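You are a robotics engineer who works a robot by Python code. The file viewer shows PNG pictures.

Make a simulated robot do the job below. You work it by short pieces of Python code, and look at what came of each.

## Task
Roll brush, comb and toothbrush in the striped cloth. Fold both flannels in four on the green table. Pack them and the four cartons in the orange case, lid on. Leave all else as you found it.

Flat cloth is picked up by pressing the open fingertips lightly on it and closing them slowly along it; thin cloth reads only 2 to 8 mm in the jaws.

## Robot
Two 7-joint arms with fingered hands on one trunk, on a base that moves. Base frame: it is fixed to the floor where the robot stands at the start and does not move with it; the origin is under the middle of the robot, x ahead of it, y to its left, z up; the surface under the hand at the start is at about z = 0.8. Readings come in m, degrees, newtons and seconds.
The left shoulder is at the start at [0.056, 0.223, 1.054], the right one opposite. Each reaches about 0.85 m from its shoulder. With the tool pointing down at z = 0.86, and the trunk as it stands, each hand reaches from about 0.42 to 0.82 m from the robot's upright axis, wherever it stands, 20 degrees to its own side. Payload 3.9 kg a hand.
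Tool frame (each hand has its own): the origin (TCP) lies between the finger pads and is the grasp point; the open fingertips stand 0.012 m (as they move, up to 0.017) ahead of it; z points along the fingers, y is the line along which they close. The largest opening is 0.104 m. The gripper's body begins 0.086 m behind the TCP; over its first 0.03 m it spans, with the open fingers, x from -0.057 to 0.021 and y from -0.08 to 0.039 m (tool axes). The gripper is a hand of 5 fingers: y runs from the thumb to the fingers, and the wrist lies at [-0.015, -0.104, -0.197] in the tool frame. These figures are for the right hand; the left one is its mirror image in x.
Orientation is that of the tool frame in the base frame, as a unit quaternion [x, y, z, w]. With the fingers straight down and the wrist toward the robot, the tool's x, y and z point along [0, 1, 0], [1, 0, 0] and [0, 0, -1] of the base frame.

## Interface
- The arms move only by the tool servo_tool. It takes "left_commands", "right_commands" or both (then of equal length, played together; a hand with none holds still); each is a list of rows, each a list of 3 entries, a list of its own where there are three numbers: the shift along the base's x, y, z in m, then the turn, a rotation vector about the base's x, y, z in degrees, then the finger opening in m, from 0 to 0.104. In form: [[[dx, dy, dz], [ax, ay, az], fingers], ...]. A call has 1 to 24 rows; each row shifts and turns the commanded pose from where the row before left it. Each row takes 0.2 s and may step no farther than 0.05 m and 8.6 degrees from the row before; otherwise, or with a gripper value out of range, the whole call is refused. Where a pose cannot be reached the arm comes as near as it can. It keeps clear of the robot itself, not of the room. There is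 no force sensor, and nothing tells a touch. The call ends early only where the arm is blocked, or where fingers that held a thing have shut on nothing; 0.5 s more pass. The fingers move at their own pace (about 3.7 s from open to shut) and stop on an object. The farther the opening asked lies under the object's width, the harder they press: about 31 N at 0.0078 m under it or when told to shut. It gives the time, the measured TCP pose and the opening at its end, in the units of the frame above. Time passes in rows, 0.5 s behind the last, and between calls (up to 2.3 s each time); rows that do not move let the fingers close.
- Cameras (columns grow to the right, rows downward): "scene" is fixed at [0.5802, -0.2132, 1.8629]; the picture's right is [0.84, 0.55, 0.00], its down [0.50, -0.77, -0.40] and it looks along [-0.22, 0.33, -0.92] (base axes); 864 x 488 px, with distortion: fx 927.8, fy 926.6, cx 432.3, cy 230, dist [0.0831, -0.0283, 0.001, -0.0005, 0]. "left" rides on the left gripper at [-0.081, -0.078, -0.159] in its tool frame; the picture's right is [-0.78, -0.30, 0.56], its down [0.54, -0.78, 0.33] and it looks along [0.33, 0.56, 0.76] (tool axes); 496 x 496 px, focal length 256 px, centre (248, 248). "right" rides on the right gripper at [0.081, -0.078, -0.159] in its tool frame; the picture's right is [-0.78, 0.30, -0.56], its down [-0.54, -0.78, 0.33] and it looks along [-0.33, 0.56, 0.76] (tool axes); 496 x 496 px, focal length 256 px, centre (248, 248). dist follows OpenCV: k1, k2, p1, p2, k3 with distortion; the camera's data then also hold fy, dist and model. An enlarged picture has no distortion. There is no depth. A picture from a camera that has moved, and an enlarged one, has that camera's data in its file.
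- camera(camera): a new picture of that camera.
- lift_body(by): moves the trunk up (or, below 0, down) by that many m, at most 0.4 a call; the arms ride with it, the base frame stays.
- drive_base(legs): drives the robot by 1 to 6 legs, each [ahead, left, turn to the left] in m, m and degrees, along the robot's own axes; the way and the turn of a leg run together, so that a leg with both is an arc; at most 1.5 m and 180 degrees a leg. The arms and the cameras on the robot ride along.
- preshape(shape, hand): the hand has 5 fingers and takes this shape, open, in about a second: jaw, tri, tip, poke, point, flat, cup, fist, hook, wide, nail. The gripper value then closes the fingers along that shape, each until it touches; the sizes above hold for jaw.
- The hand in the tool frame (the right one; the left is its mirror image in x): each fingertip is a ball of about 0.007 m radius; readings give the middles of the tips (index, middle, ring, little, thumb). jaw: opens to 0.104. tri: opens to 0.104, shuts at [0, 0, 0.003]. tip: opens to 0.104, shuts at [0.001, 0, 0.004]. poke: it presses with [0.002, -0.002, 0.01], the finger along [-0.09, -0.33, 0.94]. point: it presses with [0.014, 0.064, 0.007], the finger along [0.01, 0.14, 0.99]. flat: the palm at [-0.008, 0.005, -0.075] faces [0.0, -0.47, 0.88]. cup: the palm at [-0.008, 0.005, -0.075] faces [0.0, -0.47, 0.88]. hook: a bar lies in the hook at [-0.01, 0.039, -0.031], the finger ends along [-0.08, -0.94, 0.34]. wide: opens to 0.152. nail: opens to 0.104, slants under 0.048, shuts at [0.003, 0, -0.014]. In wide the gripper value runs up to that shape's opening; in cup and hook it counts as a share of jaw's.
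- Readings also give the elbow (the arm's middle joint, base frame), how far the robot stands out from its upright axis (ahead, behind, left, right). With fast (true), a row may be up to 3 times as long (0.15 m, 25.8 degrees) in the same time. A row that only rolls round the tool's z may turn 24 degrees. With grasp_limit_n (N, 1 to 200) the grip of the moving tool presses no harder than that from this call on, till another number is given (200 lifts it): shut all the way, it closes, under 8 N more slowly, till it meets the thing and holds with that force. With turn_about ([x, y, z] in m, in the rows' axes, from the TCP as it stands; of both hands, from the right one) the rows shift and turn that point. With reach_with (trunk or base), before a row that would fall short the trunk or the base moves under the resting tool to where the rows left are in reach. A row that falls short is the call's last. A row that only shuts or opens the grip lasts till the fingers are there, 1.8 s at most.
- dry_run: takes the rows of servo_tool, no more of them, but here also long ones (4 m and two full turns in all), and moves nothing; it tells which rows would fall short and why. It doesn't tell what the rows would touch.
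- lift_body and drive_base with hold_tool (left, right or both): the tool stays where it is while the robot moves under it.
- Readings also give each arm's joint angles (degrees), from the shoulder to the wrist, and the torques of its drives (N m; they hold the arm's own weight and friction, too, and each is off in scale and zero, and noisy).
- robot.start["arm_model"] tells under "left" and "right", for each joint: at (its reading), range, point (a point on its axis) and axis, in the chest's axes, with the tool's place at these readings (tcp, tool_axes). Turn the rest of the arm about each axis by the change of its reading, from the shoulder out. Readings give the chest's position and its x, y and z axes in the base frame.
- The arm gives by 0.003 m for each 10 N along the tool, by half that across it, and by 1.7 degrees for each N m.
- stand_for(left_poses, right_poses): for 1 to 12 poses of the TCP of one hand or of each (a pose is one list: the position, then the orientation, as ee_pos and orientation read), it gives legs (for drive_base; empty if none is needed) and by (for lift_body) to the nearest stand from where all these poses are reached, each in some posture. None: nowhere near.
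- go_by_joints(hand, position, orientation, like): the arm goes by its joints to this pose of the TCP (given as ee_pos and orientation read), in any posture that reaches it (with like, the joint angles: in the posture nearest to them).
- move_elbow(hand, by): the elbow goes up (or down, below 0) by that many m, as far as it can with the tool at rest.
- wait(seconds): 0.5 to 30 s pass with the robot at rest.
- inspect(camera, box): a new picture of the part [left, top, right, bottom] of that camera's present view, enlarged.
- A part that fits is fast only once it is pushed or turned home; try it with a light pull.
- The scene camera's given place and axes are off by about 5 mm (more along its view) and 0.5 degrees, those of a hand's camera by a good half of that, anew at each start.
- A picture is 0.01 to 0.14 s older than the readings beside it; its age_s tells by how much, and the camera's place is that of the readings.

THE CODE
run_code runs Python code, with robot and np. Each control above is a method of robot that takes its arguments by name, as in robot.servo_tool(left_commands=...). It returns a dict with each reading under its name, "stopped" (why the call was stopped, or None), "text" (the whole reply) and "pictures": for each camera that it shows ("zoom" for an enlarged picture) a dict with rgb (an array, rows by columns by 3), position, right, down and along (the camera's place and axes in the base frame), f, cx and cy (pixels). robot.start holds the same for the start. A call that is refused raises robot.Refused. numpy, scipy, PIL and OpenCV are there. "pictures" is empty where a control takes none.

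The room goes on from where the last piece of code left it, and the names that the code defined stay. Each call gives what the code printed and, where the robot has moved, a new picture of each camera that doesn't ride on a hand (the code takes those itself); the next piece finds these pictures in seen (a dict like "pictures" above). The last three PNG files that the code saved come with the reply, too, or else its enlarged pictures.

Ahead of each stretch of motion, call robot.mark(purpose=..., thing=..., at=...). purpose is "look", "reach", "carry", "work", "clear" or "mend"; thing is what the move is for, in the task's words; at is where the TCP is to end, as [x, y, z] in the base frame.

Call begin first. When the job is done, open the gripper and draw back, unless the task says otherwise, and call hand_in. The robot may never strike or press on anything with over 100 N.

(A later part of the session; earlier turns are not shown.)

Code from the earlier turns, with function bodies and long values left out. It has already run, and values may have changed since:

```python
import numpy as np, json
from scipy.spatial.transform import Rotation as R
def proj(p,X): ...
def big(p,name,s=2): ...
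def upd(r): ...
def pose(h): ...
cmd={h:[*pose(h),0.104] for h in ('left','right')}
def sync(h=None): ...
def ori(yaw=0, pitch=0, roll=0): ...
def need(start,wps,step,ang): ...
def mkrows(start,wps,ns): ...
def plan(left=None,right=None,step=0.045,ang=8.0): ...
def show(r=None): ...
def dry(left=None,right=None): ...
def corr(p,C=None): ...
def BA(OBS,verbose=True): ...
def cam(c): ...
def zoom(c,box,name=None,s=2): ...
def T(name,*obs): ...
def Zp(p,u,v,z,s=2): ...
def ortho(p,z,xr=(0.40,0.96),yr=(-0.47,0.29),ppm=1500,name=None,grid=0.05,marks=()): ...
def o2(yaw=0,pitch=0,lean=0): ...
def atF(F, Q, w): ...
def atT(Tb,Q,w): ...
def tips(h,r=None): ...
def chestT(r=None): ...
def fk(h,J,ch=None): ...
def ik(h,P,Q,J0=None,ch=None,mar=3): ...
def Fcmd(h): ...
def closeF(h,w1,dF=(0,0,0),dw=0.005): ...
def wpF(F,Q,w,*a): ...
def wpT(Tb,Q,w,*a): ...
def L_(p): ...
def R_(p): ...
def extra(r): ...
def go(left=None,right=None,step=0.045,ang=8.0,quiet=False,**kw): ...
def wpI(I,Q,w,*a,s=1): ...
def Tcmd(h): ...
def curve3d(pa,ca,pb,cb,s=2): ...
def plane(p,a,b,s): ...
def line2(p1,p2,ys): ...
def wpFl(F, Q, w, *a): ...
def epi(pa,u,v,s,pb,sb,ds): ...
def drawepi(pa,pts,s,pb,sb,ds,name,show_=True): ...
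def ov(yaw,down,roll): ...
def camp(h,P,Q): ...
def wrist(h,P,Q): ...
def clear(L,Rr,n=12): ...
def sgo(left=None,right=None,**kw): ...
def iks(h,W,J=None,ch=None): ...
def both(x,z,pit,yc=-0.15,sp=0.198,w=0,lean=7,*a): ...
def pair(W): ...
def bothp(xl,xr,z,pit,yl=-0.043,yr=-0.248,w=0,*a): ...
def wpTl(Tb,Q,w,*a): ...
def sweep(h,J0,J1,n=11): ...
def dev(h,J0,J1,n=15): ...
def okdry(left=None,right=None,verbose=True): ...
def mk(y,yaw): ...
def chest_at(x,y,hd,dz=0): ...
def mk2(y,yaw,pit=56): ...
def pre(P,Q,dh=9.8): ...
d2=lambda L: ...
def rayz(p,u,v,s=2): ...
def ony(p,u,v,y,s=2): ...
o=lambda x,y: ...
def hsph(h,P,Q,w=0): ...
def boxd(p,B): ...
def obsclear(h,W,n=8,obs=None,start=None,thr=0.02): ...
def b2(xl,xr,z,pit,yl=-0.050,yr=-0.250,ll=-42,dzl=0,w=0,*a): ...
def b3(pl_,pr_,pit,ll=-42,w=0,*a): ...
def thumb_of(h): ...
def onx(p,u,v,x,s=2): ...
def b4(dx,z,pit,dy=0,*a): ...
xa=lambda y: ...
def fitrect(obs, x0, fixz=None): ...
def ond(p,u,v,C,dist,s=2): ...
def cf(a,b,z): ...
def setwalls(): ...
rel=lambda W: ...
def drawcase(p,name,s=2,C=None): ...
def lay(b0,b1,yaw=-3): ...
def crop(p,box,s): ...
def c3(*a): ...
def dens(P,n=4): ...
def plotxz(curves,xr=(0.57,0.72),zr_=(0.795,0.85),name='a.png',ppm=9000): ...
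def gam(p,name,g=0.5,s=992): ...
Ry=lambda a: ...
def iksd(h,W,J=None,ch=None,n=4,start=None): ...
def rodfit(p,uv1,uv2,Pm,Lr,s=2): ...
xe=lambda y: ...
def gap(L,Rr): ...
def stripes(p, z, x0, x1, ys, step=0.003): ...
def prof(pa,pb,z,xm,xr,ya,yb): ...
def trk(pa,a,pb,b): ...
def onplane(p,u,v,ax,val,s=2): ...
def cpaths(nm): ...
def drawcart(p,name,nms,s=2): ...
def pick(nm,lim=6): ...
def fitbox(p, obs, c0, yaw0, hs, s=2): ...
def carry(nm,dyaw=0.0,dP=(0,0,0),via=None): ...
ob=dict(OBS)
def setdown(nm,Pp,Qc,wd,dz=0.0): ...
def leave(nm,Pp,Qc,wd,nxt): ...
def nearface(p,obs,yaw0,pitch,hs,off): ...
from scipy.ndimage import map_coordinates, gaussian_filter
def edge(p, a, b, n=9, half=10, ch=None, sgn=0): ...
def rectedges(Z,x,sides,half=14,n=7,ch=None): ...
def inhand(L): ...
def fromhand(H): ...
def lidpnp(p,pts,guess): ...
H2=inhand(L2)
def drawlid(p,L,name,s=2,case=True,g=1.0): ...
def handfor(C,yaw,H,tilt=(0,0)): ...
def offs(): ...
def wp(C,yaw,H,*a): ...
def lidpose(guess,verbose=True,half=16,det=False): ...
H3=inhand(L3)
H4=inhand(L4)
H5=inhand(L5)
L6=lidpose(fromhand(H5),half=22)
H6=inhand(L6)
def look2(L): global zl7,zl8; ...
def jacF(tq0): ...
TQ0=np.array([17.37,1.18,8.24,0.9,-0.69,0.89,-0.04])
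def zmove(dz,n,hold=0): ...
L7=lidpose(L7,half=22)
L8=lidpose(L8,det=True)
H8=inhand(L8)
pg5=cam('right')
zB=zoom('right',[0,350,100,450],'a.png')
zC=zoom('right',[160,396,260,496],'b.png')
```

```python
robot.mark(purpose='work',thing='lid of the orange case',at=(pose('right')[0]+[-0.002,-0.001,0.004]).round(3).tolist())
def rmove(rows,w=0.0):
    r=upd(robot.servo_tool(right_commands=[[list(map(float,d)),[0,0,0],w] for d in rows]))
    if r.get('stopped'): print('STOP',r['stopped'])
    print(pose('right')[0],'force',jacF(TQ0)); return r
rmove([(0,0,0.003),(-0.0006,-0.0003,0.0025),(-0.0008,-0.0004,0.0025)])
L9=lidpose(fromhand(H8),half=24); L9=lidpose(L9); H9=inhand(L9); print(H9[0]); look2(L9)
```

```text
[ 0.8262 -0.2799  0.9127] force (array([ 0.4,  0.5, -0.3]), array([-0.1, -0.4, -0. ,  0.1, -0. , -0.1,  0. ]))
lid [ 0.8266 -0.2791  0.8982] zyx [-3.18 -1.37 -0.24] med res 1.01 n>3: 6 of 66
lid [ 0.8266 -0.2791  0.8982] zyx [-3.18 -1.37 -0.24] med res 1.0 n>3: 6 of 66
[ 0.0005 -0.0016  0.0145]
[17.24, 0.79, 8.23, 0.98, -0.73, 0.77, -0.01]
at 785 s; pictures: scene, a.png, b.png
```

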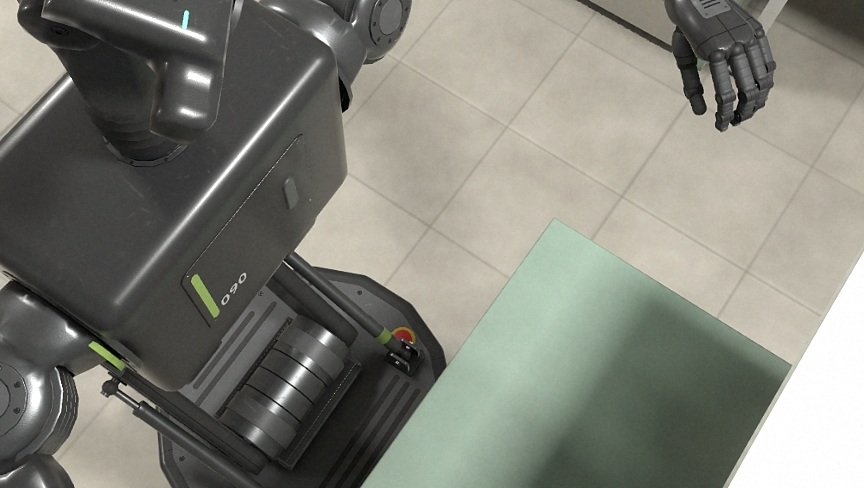

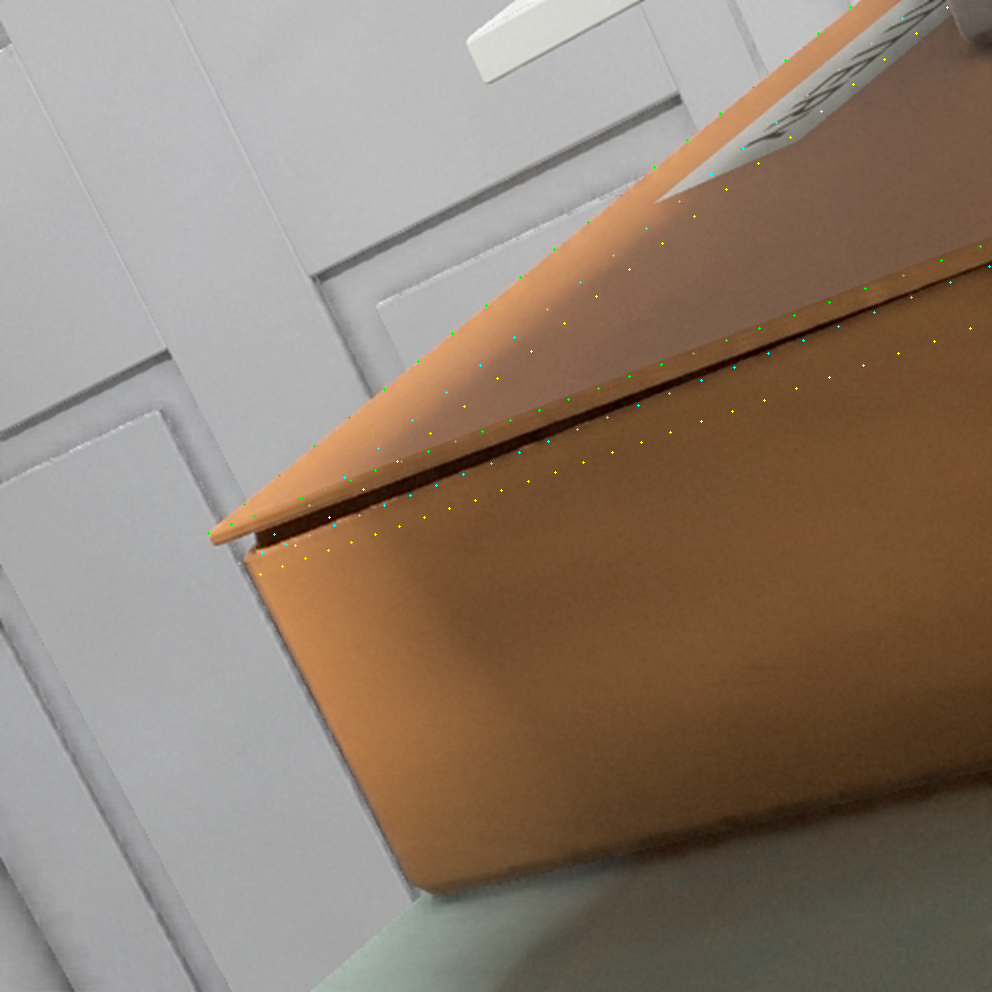

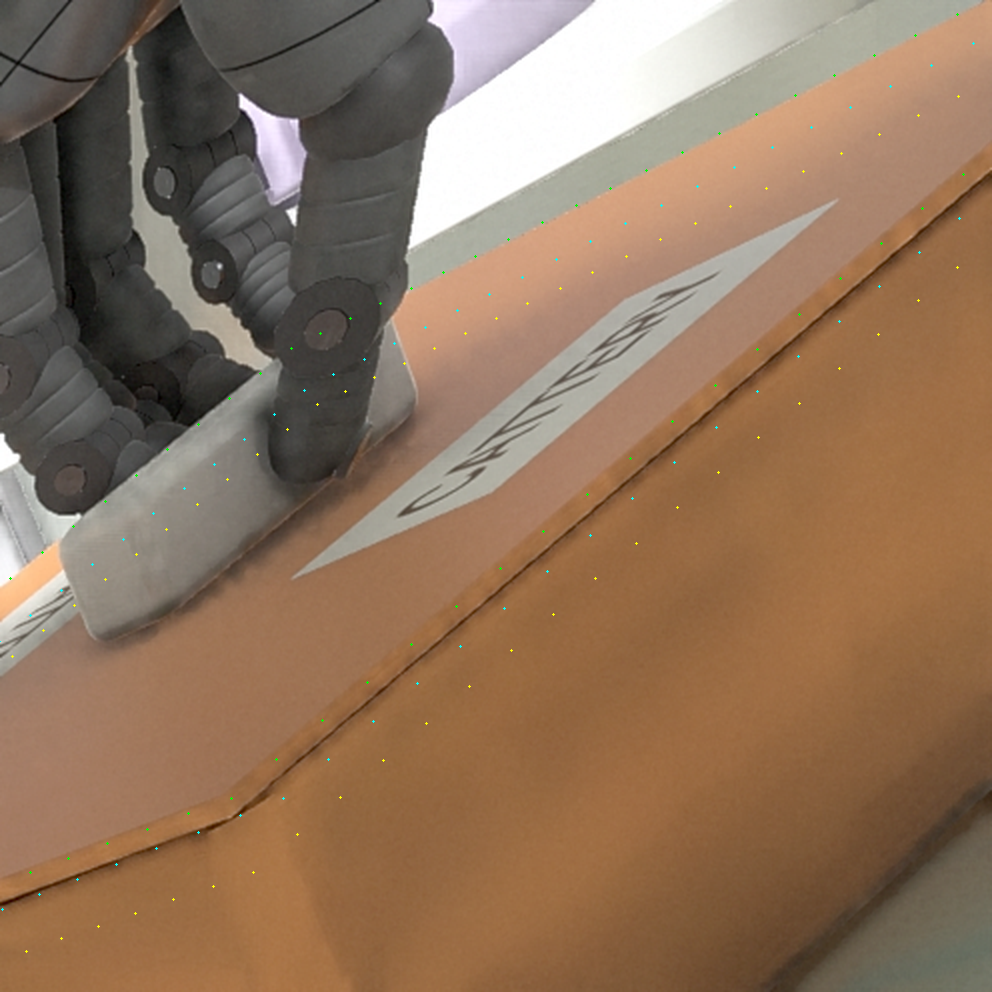

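```python
for nm,H in (('H2',H2),('H3',H3),('H4',H4),('H5',H5),('H6',H6),('H8',H8),('H9',H9)): print(nm,(H[1]*H2[1].inv()).as_rotvec(degrees=True).round(2))
robot.mark(purpose='carry',thing='lid of the orange case',at=[0.8262,-0.2795,0.9095])
rows=[[[-0.0002,0.0002,-0.0015],[0,0.5,0.25],0.0],[[-0.0002,0.0002,-0.0018],[0,0.5,0.2],0.0],[[0,0,-0.0018],[0,0.1,0],0.0],[[0,0,-0.0015],[0,0,0],0.0]]
r=upd(robot.servo_tool(right_commands=rows)); print(r['stopped'],pose('right')[0],jacF(TQ0))
L10=lidpose((np.array([0.8264,-0.2787,0.8953]),R.from_euler('ZYX',[-2.8,-0.15,0],degrees=True)),half=24); L10=lidpose(L10); look2(L10)
zB=zoom('right',[0,350,100,450],'c.png')
```

```text
H2 [0. 0. 0.]
H3 [-0.13  0.11 -0.57]
H4 [-0.21 -0.14 -1.11]
H5 [ 0.1  -0.13 -1.52]
H6 [-0.32 -0.13 -2.22]
H8 [ 1.08 -0.29 -0.82]
H9 [-0.13 -0.75 -0.55]
None [ 0.826  -0.2785  0.9096] (array([ 0.1, -0.1, -4.4]), array([-2.7,  0. , -1.7, -0.4,  0.4, -0.5, -0.1]))
lid [ 0.8261 -0.2777  0.8954] zyx [-2.86 -0.1   0.  ] med res 1.04 n>3: 3 of 66
lid [ 0.8261 -0.2777  0.8954] zyx [-2.87 -0.1   0.01] med res 1.04 n>3: 4 of 66
[14.65, 1.2, 6.56, 0.46, -0.3, 0.4, -0.12]
at 786 s; pictures: scene, a.png, b.png, c.png
```

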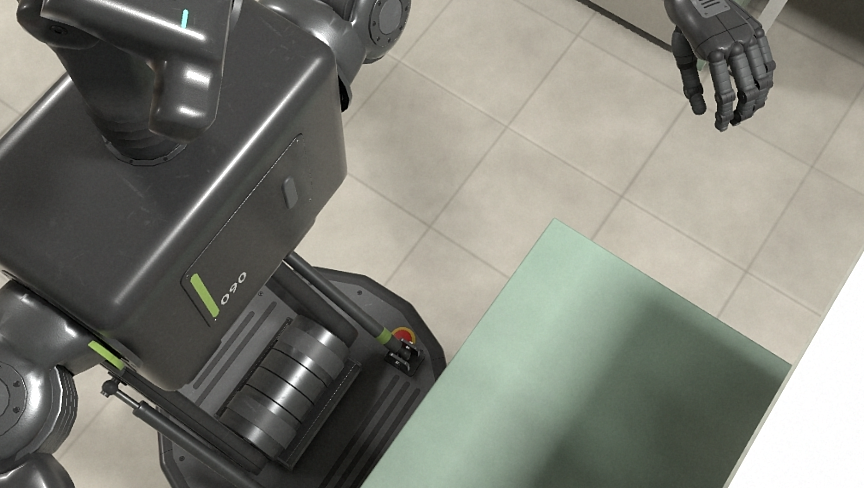

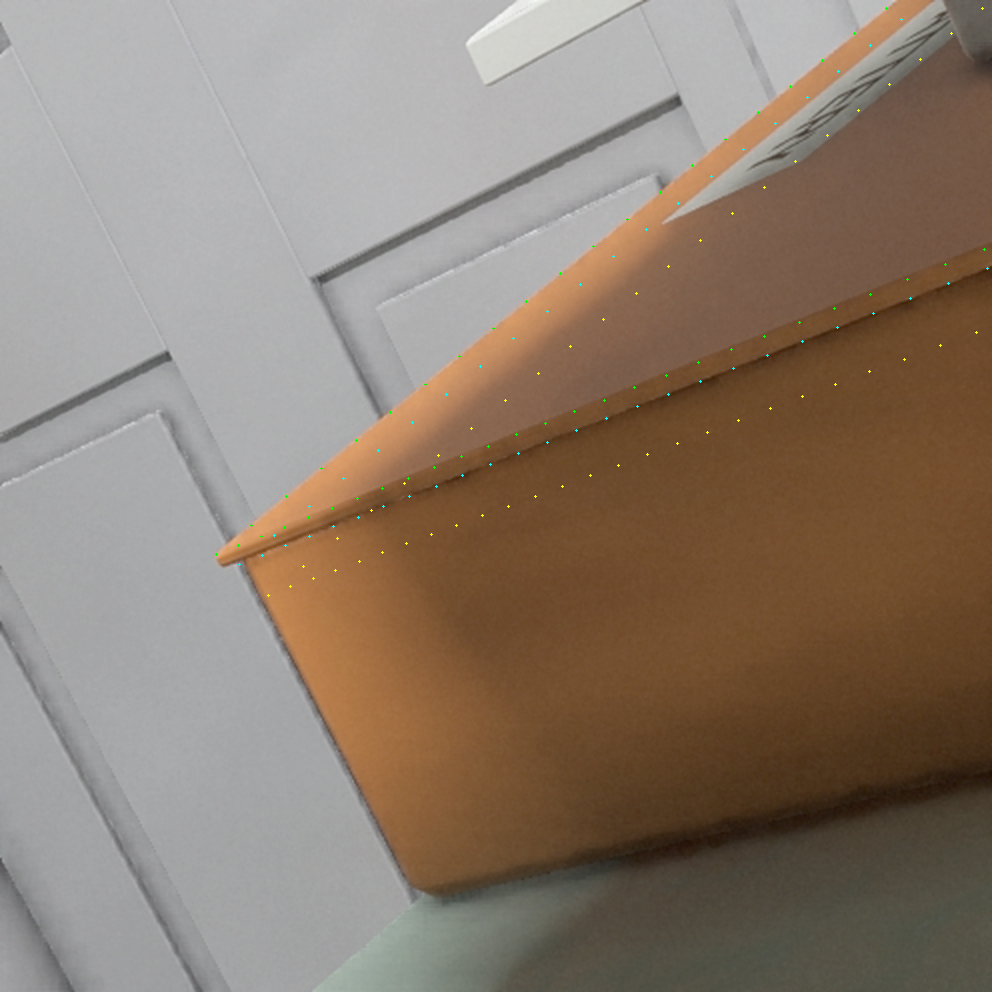

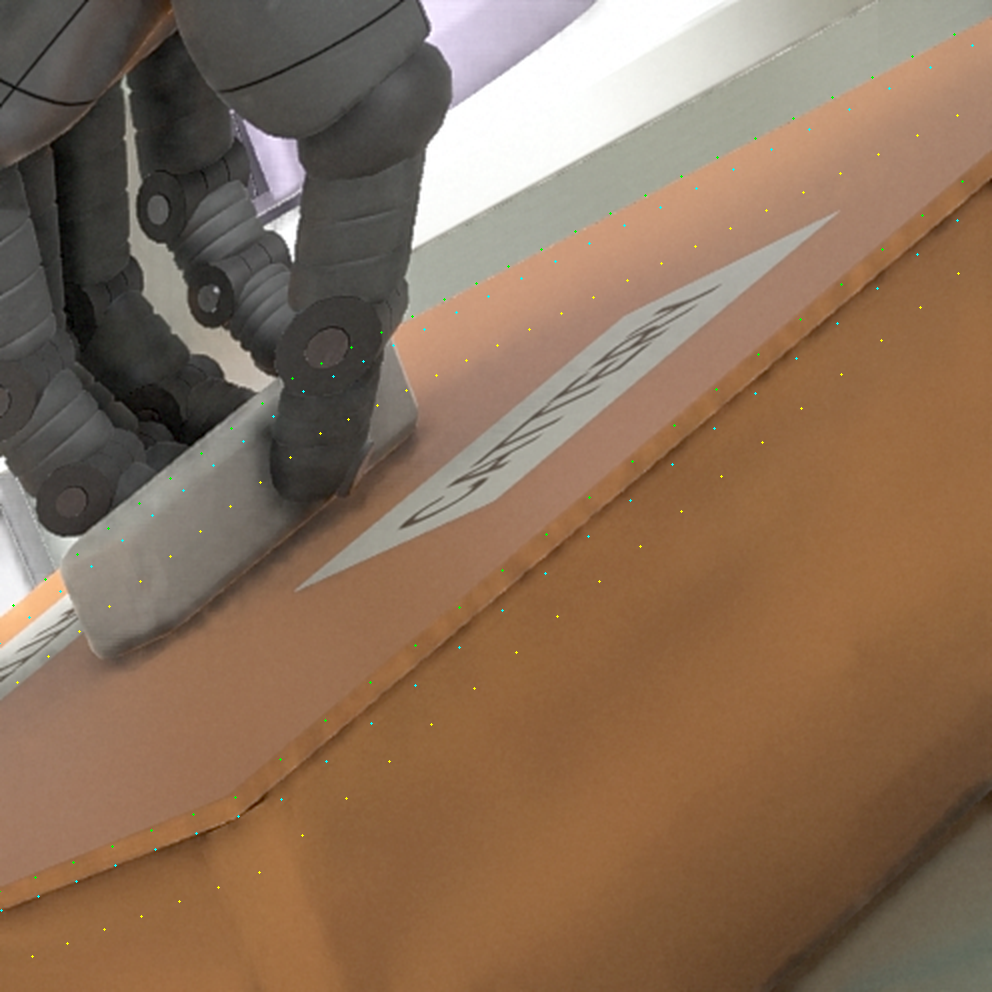

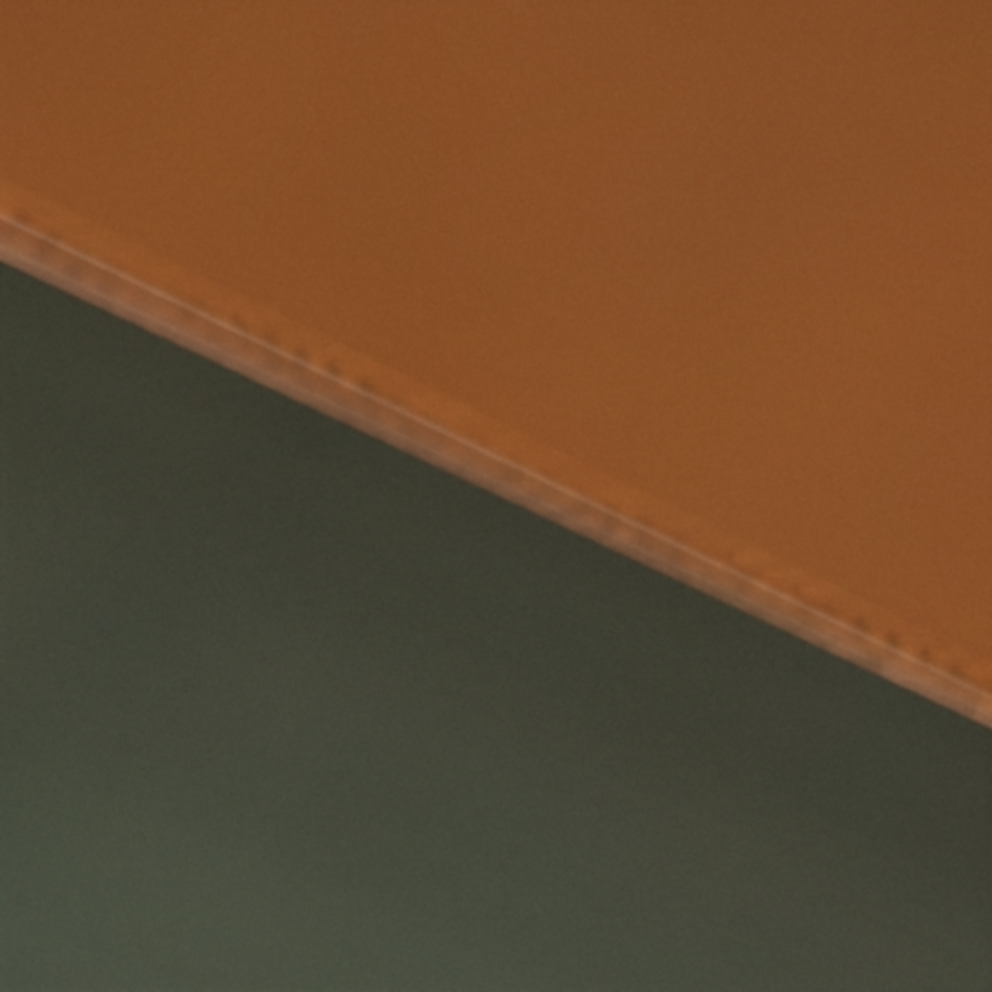

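```python
sync('right'); P_,Q_,_=cmd['right']; cmd['right'][2]=0.0
ob2={k:ob[k] for k in ('table','shelf','board','iron')}
ob2['case']=((0.8261,-0.2777,0.8475),(0.1,0.165,0.048),-2.8); ob2['handle']=((0.8261,-0.2777,0.907),(0.008,0.04,0.012),-2.8)
Wz=[(P_+[0,0,0.002],Q_,0.04,0.02,4),(P_+[0,0,0.002],Q_,0.04,0.02,2),(P_+[-0.001,0,0.02],o2(3,10,0),0.045,0.012),(P_+[-0.006,0,0.036],o2(3,14,0),0.05,0.014),(np.array([0.74,-0.27,0.955]),o2(3,20,0),0.06,0.04),(np.array([0.60,-0.24,0.97]),o2(5,28,0),0.07,0.045)]
obsclear('right',Wz[2:],obs=ob2,thr=0.05,start=(P_+[0,0,0.002],Q_,0.04)); iksd('right',Wz[2:]); print(okdry(right=Wz))
```

```text
right {'shelf': (0.0357, 'wrist', np.float64(2.0)), 'case': (0.005, 't_t', np.float64(0.14)), 'handle': (0.0116, 't_i', np.float64(0.14))}
right [ 0.825 -0.278  0.93 ] [ 79.  47. -79.  91.  46. -56.  50.] 0.0 0.0 elb [ 0.45 -0.49  1.11] wr [ 0.69 -0.3   1.11]
right [ 0.82  -0.278  0.946] [ 78.  49. -78.  95.  42. -56.  54.] 0.0 0.0 elb [ 0.44 -0.5   1.11] wr [ 0.67 -0.3   1.11]
right [ 0.74  -0.27   0.955] [ 73.  59. -77. 118.  28. -61.  68.] 0.0 0.0 elb [ 0.39 -0.54  1.1 ] wr [ 0.58 -0.29  1.1 ]
right [ 0.6  -0.24  0.97] [ 45.  66. -51. 141.  23. -69.  66.] 30.8 7.2 elb [ 0.33 -0.56  1.06] wr [ 0.46 -0.29  1.11]
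right hand would fall short: row 6 (row 6: joint 4 at its end (1 is at the shoulder); short by 0.029 m and 2.0 degrees; the last pose is in reach with the trunk moved by 0.05 m; with reach_with the robot looks for a place from which the rows are in reach)
False
at 786 s; pictures: scene
```

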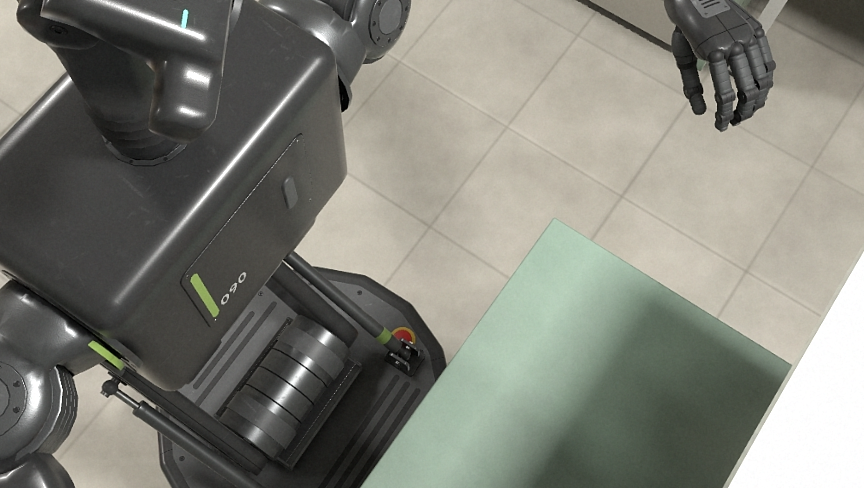

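```python
Wz=Wz[:4]+[(np.array([0.75,-0.25,0.953]),o2(4,16,0),0.06,0.04),(np.array([0.645,-0.17,0.955]),o2(8,15,0),0.07,0.045)]
obsclear('right',Wz[2:],obs=ob2,thr=0.05,start=(P_+[0,0,0.002],Q_,0.04)); iksd('right',Wz[2:])
if okdry(right=Wz):
    robot.mark(purpose='clear',thing='lid of the orange case',at=[0.645,-0.17,0.955])
    go(right=Wz)
    pe=cam('right'); gam(pe,'a.png',0.8); pl=cam('left'); gam(pl,'b.png',0.8)
```

```text
right {'shelf': (0.0357, 'wrist', np.float64(2.0)), 'case': (0.005, 't_t', np.float64(0.14)), 'handle': (0.0116, 't_i', np.float64(0.14))}
right [ 0.825 -0.278  0.93 ] [ 79.  47. -79.  91.  46. -56.  50.] 0.0 0.0 elb [ 0.45 -0.49  1.11] wr [ 0.69 -0.3   1.11]
right [ 0.82  -0.278  0.946] [ 78.  49. -78.  95.  42. -56.  54.] 0.0 0.0 elb [ 0.44 -0.5   1.11] wr [ 0.67 -0.3   1.11]
right [ 0.75  -0.25   0.953] [ 76.  55. -78. 114.  34. -63.  64.] 0.0 0.0 elb [ 0.42 -0.52  1.11] wr [ 0.6  -0.28  1.11]
right [ 0.645 -0.17   0.955] [ 74.  50. -80. 134.  29. -81.  76.] 0.0 0.0 elb [ 0.44 -0.5   1.09] wr [ 0.5  -0.21  1.12]
left [0.5549 0.4005 0.9493] err mm [-0.1  0.5 -0.7] deg [-0.2 -0.2  0.1] w 0.0344 J [17.4, 113.8, -65.4, 108.5, 50.3, 48.1, 34.0] elb [0.206, 0.489, 1.275]
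right [ 0.6449 -0.1704  0.9521] err mm [-0.1 -0.4 -2.9] deg [-0.3  0.2 -0.5] w 0.0714 J [74.8, 49.7, -80.4, 134.1, 28.5, -81.8, 76.7] elb [0.439, -0.502, 1.094]
t 791.3 base [0.1985, -0.0418, -0.4] chest [0.1843, -0.0395, 1.1626]
at 791 s; pictures: scene, a.png, b.png
```

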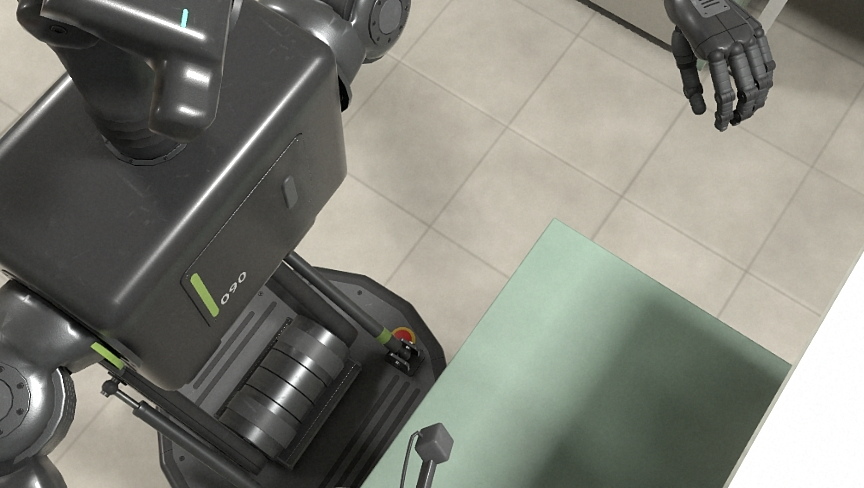

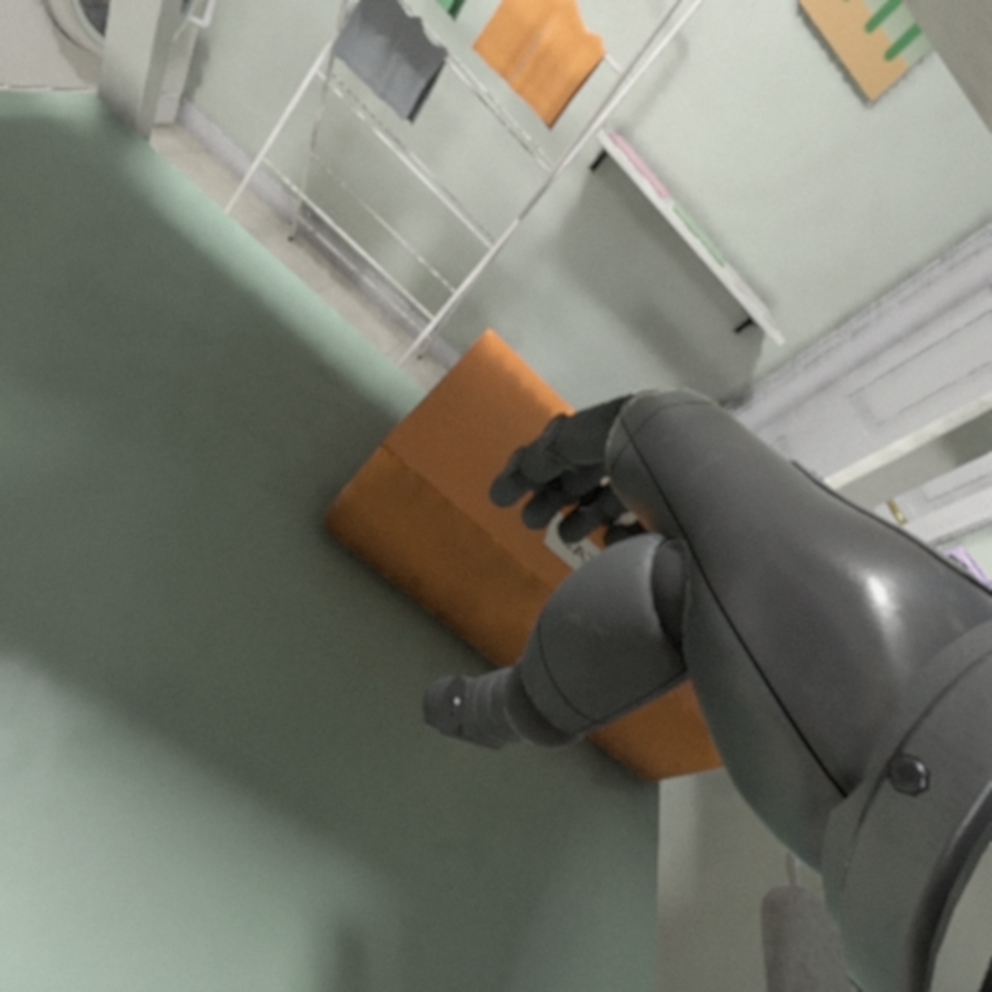

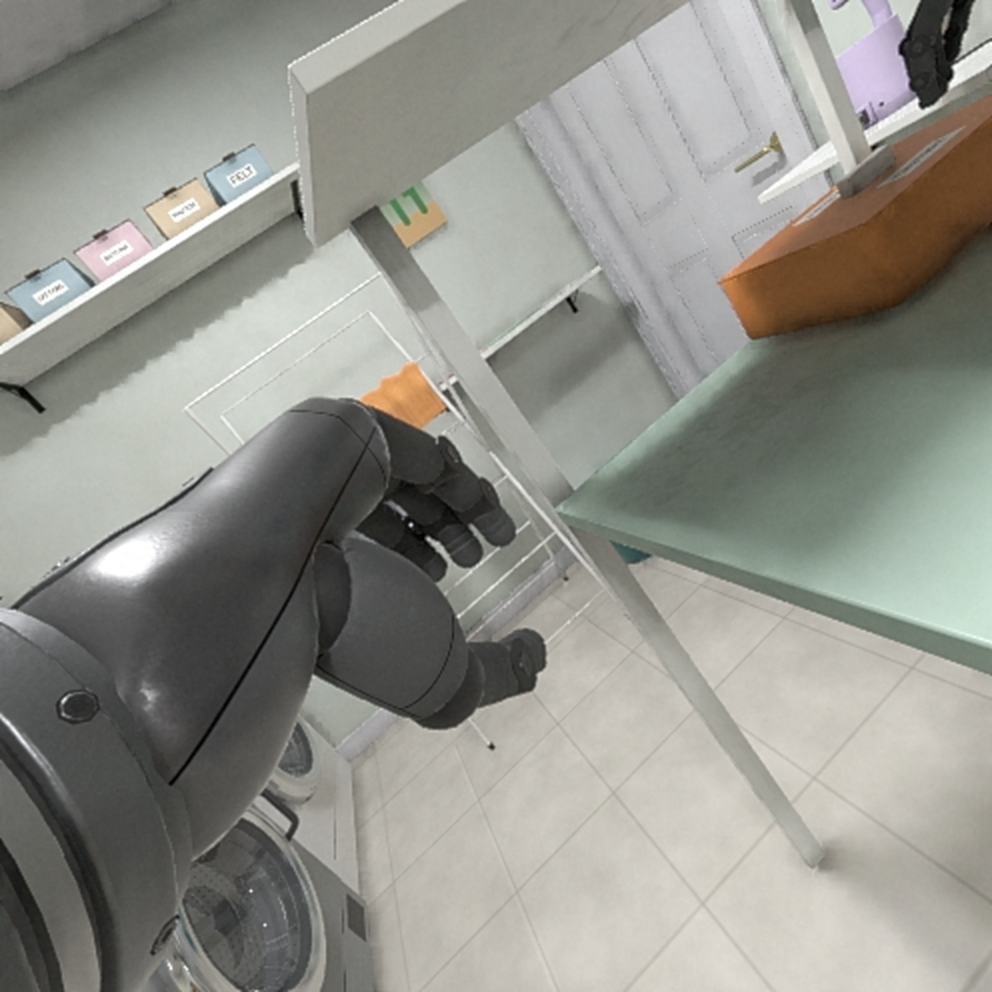

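```python
z1=zoom('left',[350,40,496,186],'a.png')
z2=zoom('right',[150,150,300,300],'b.png')
print(tips('right'))
```

```text
[[ 0.6854 -0.1589  0.9582]
 [ 0.6878 -0.1767  0.9586]
 [ 0.6888 -0.1924  0.9629]
 [ 0.6873 -0.2083  0.9758]
 [ 0.6043 -0.1757  0.9379]]
at 791 s; pictures: a.png, b.png
```

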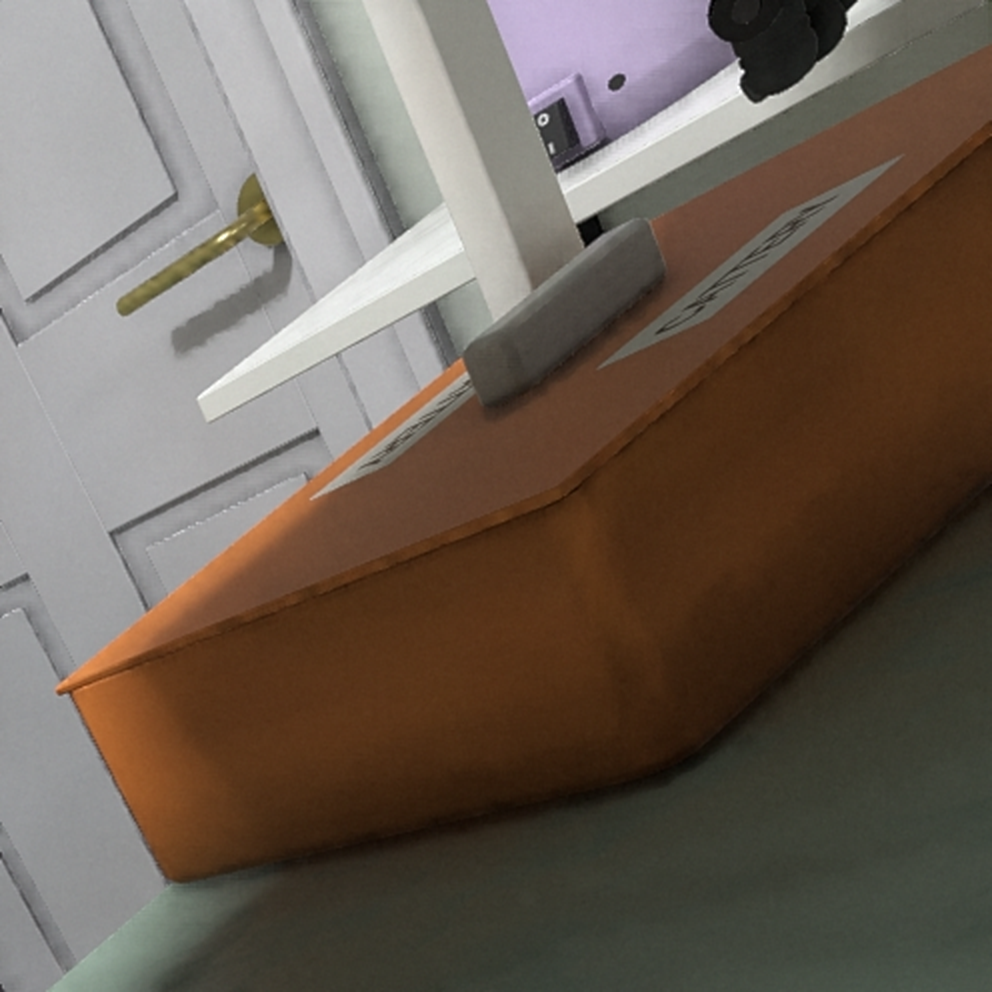

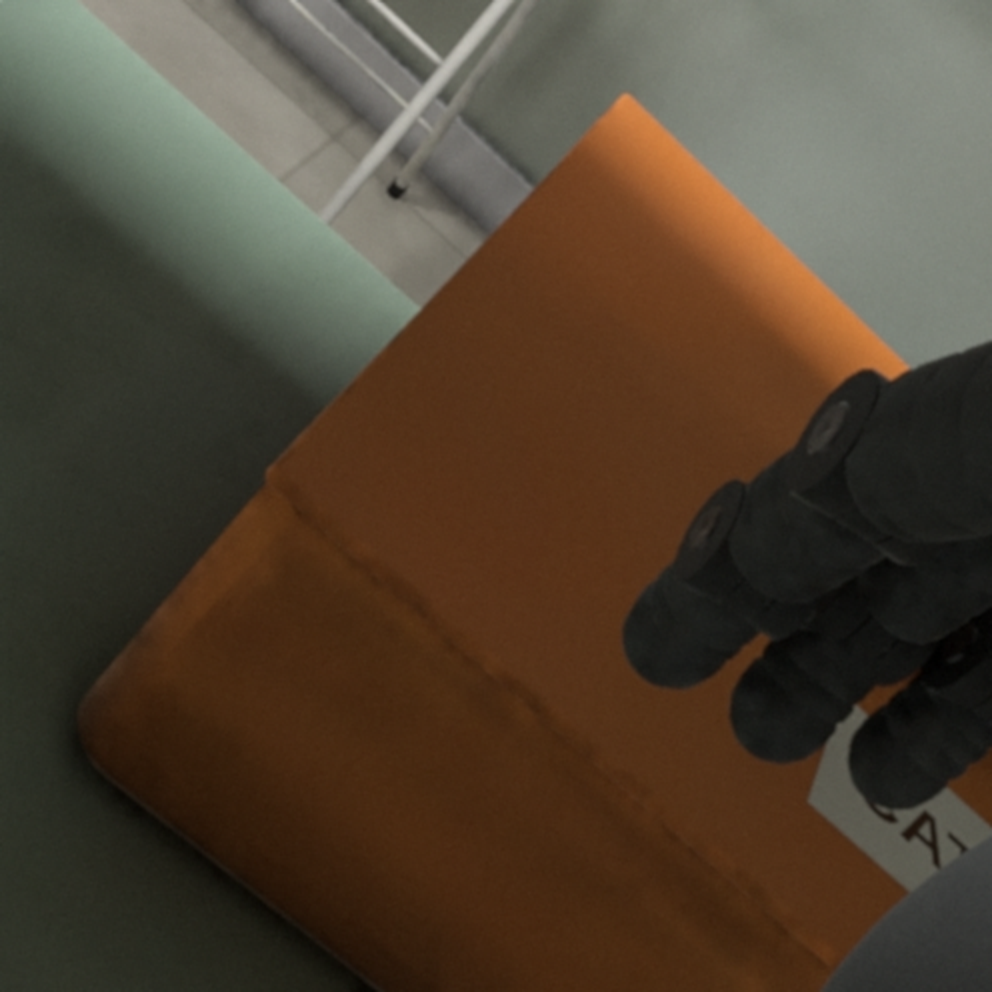

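Request:
hand_in()

```text
Handed in.
```

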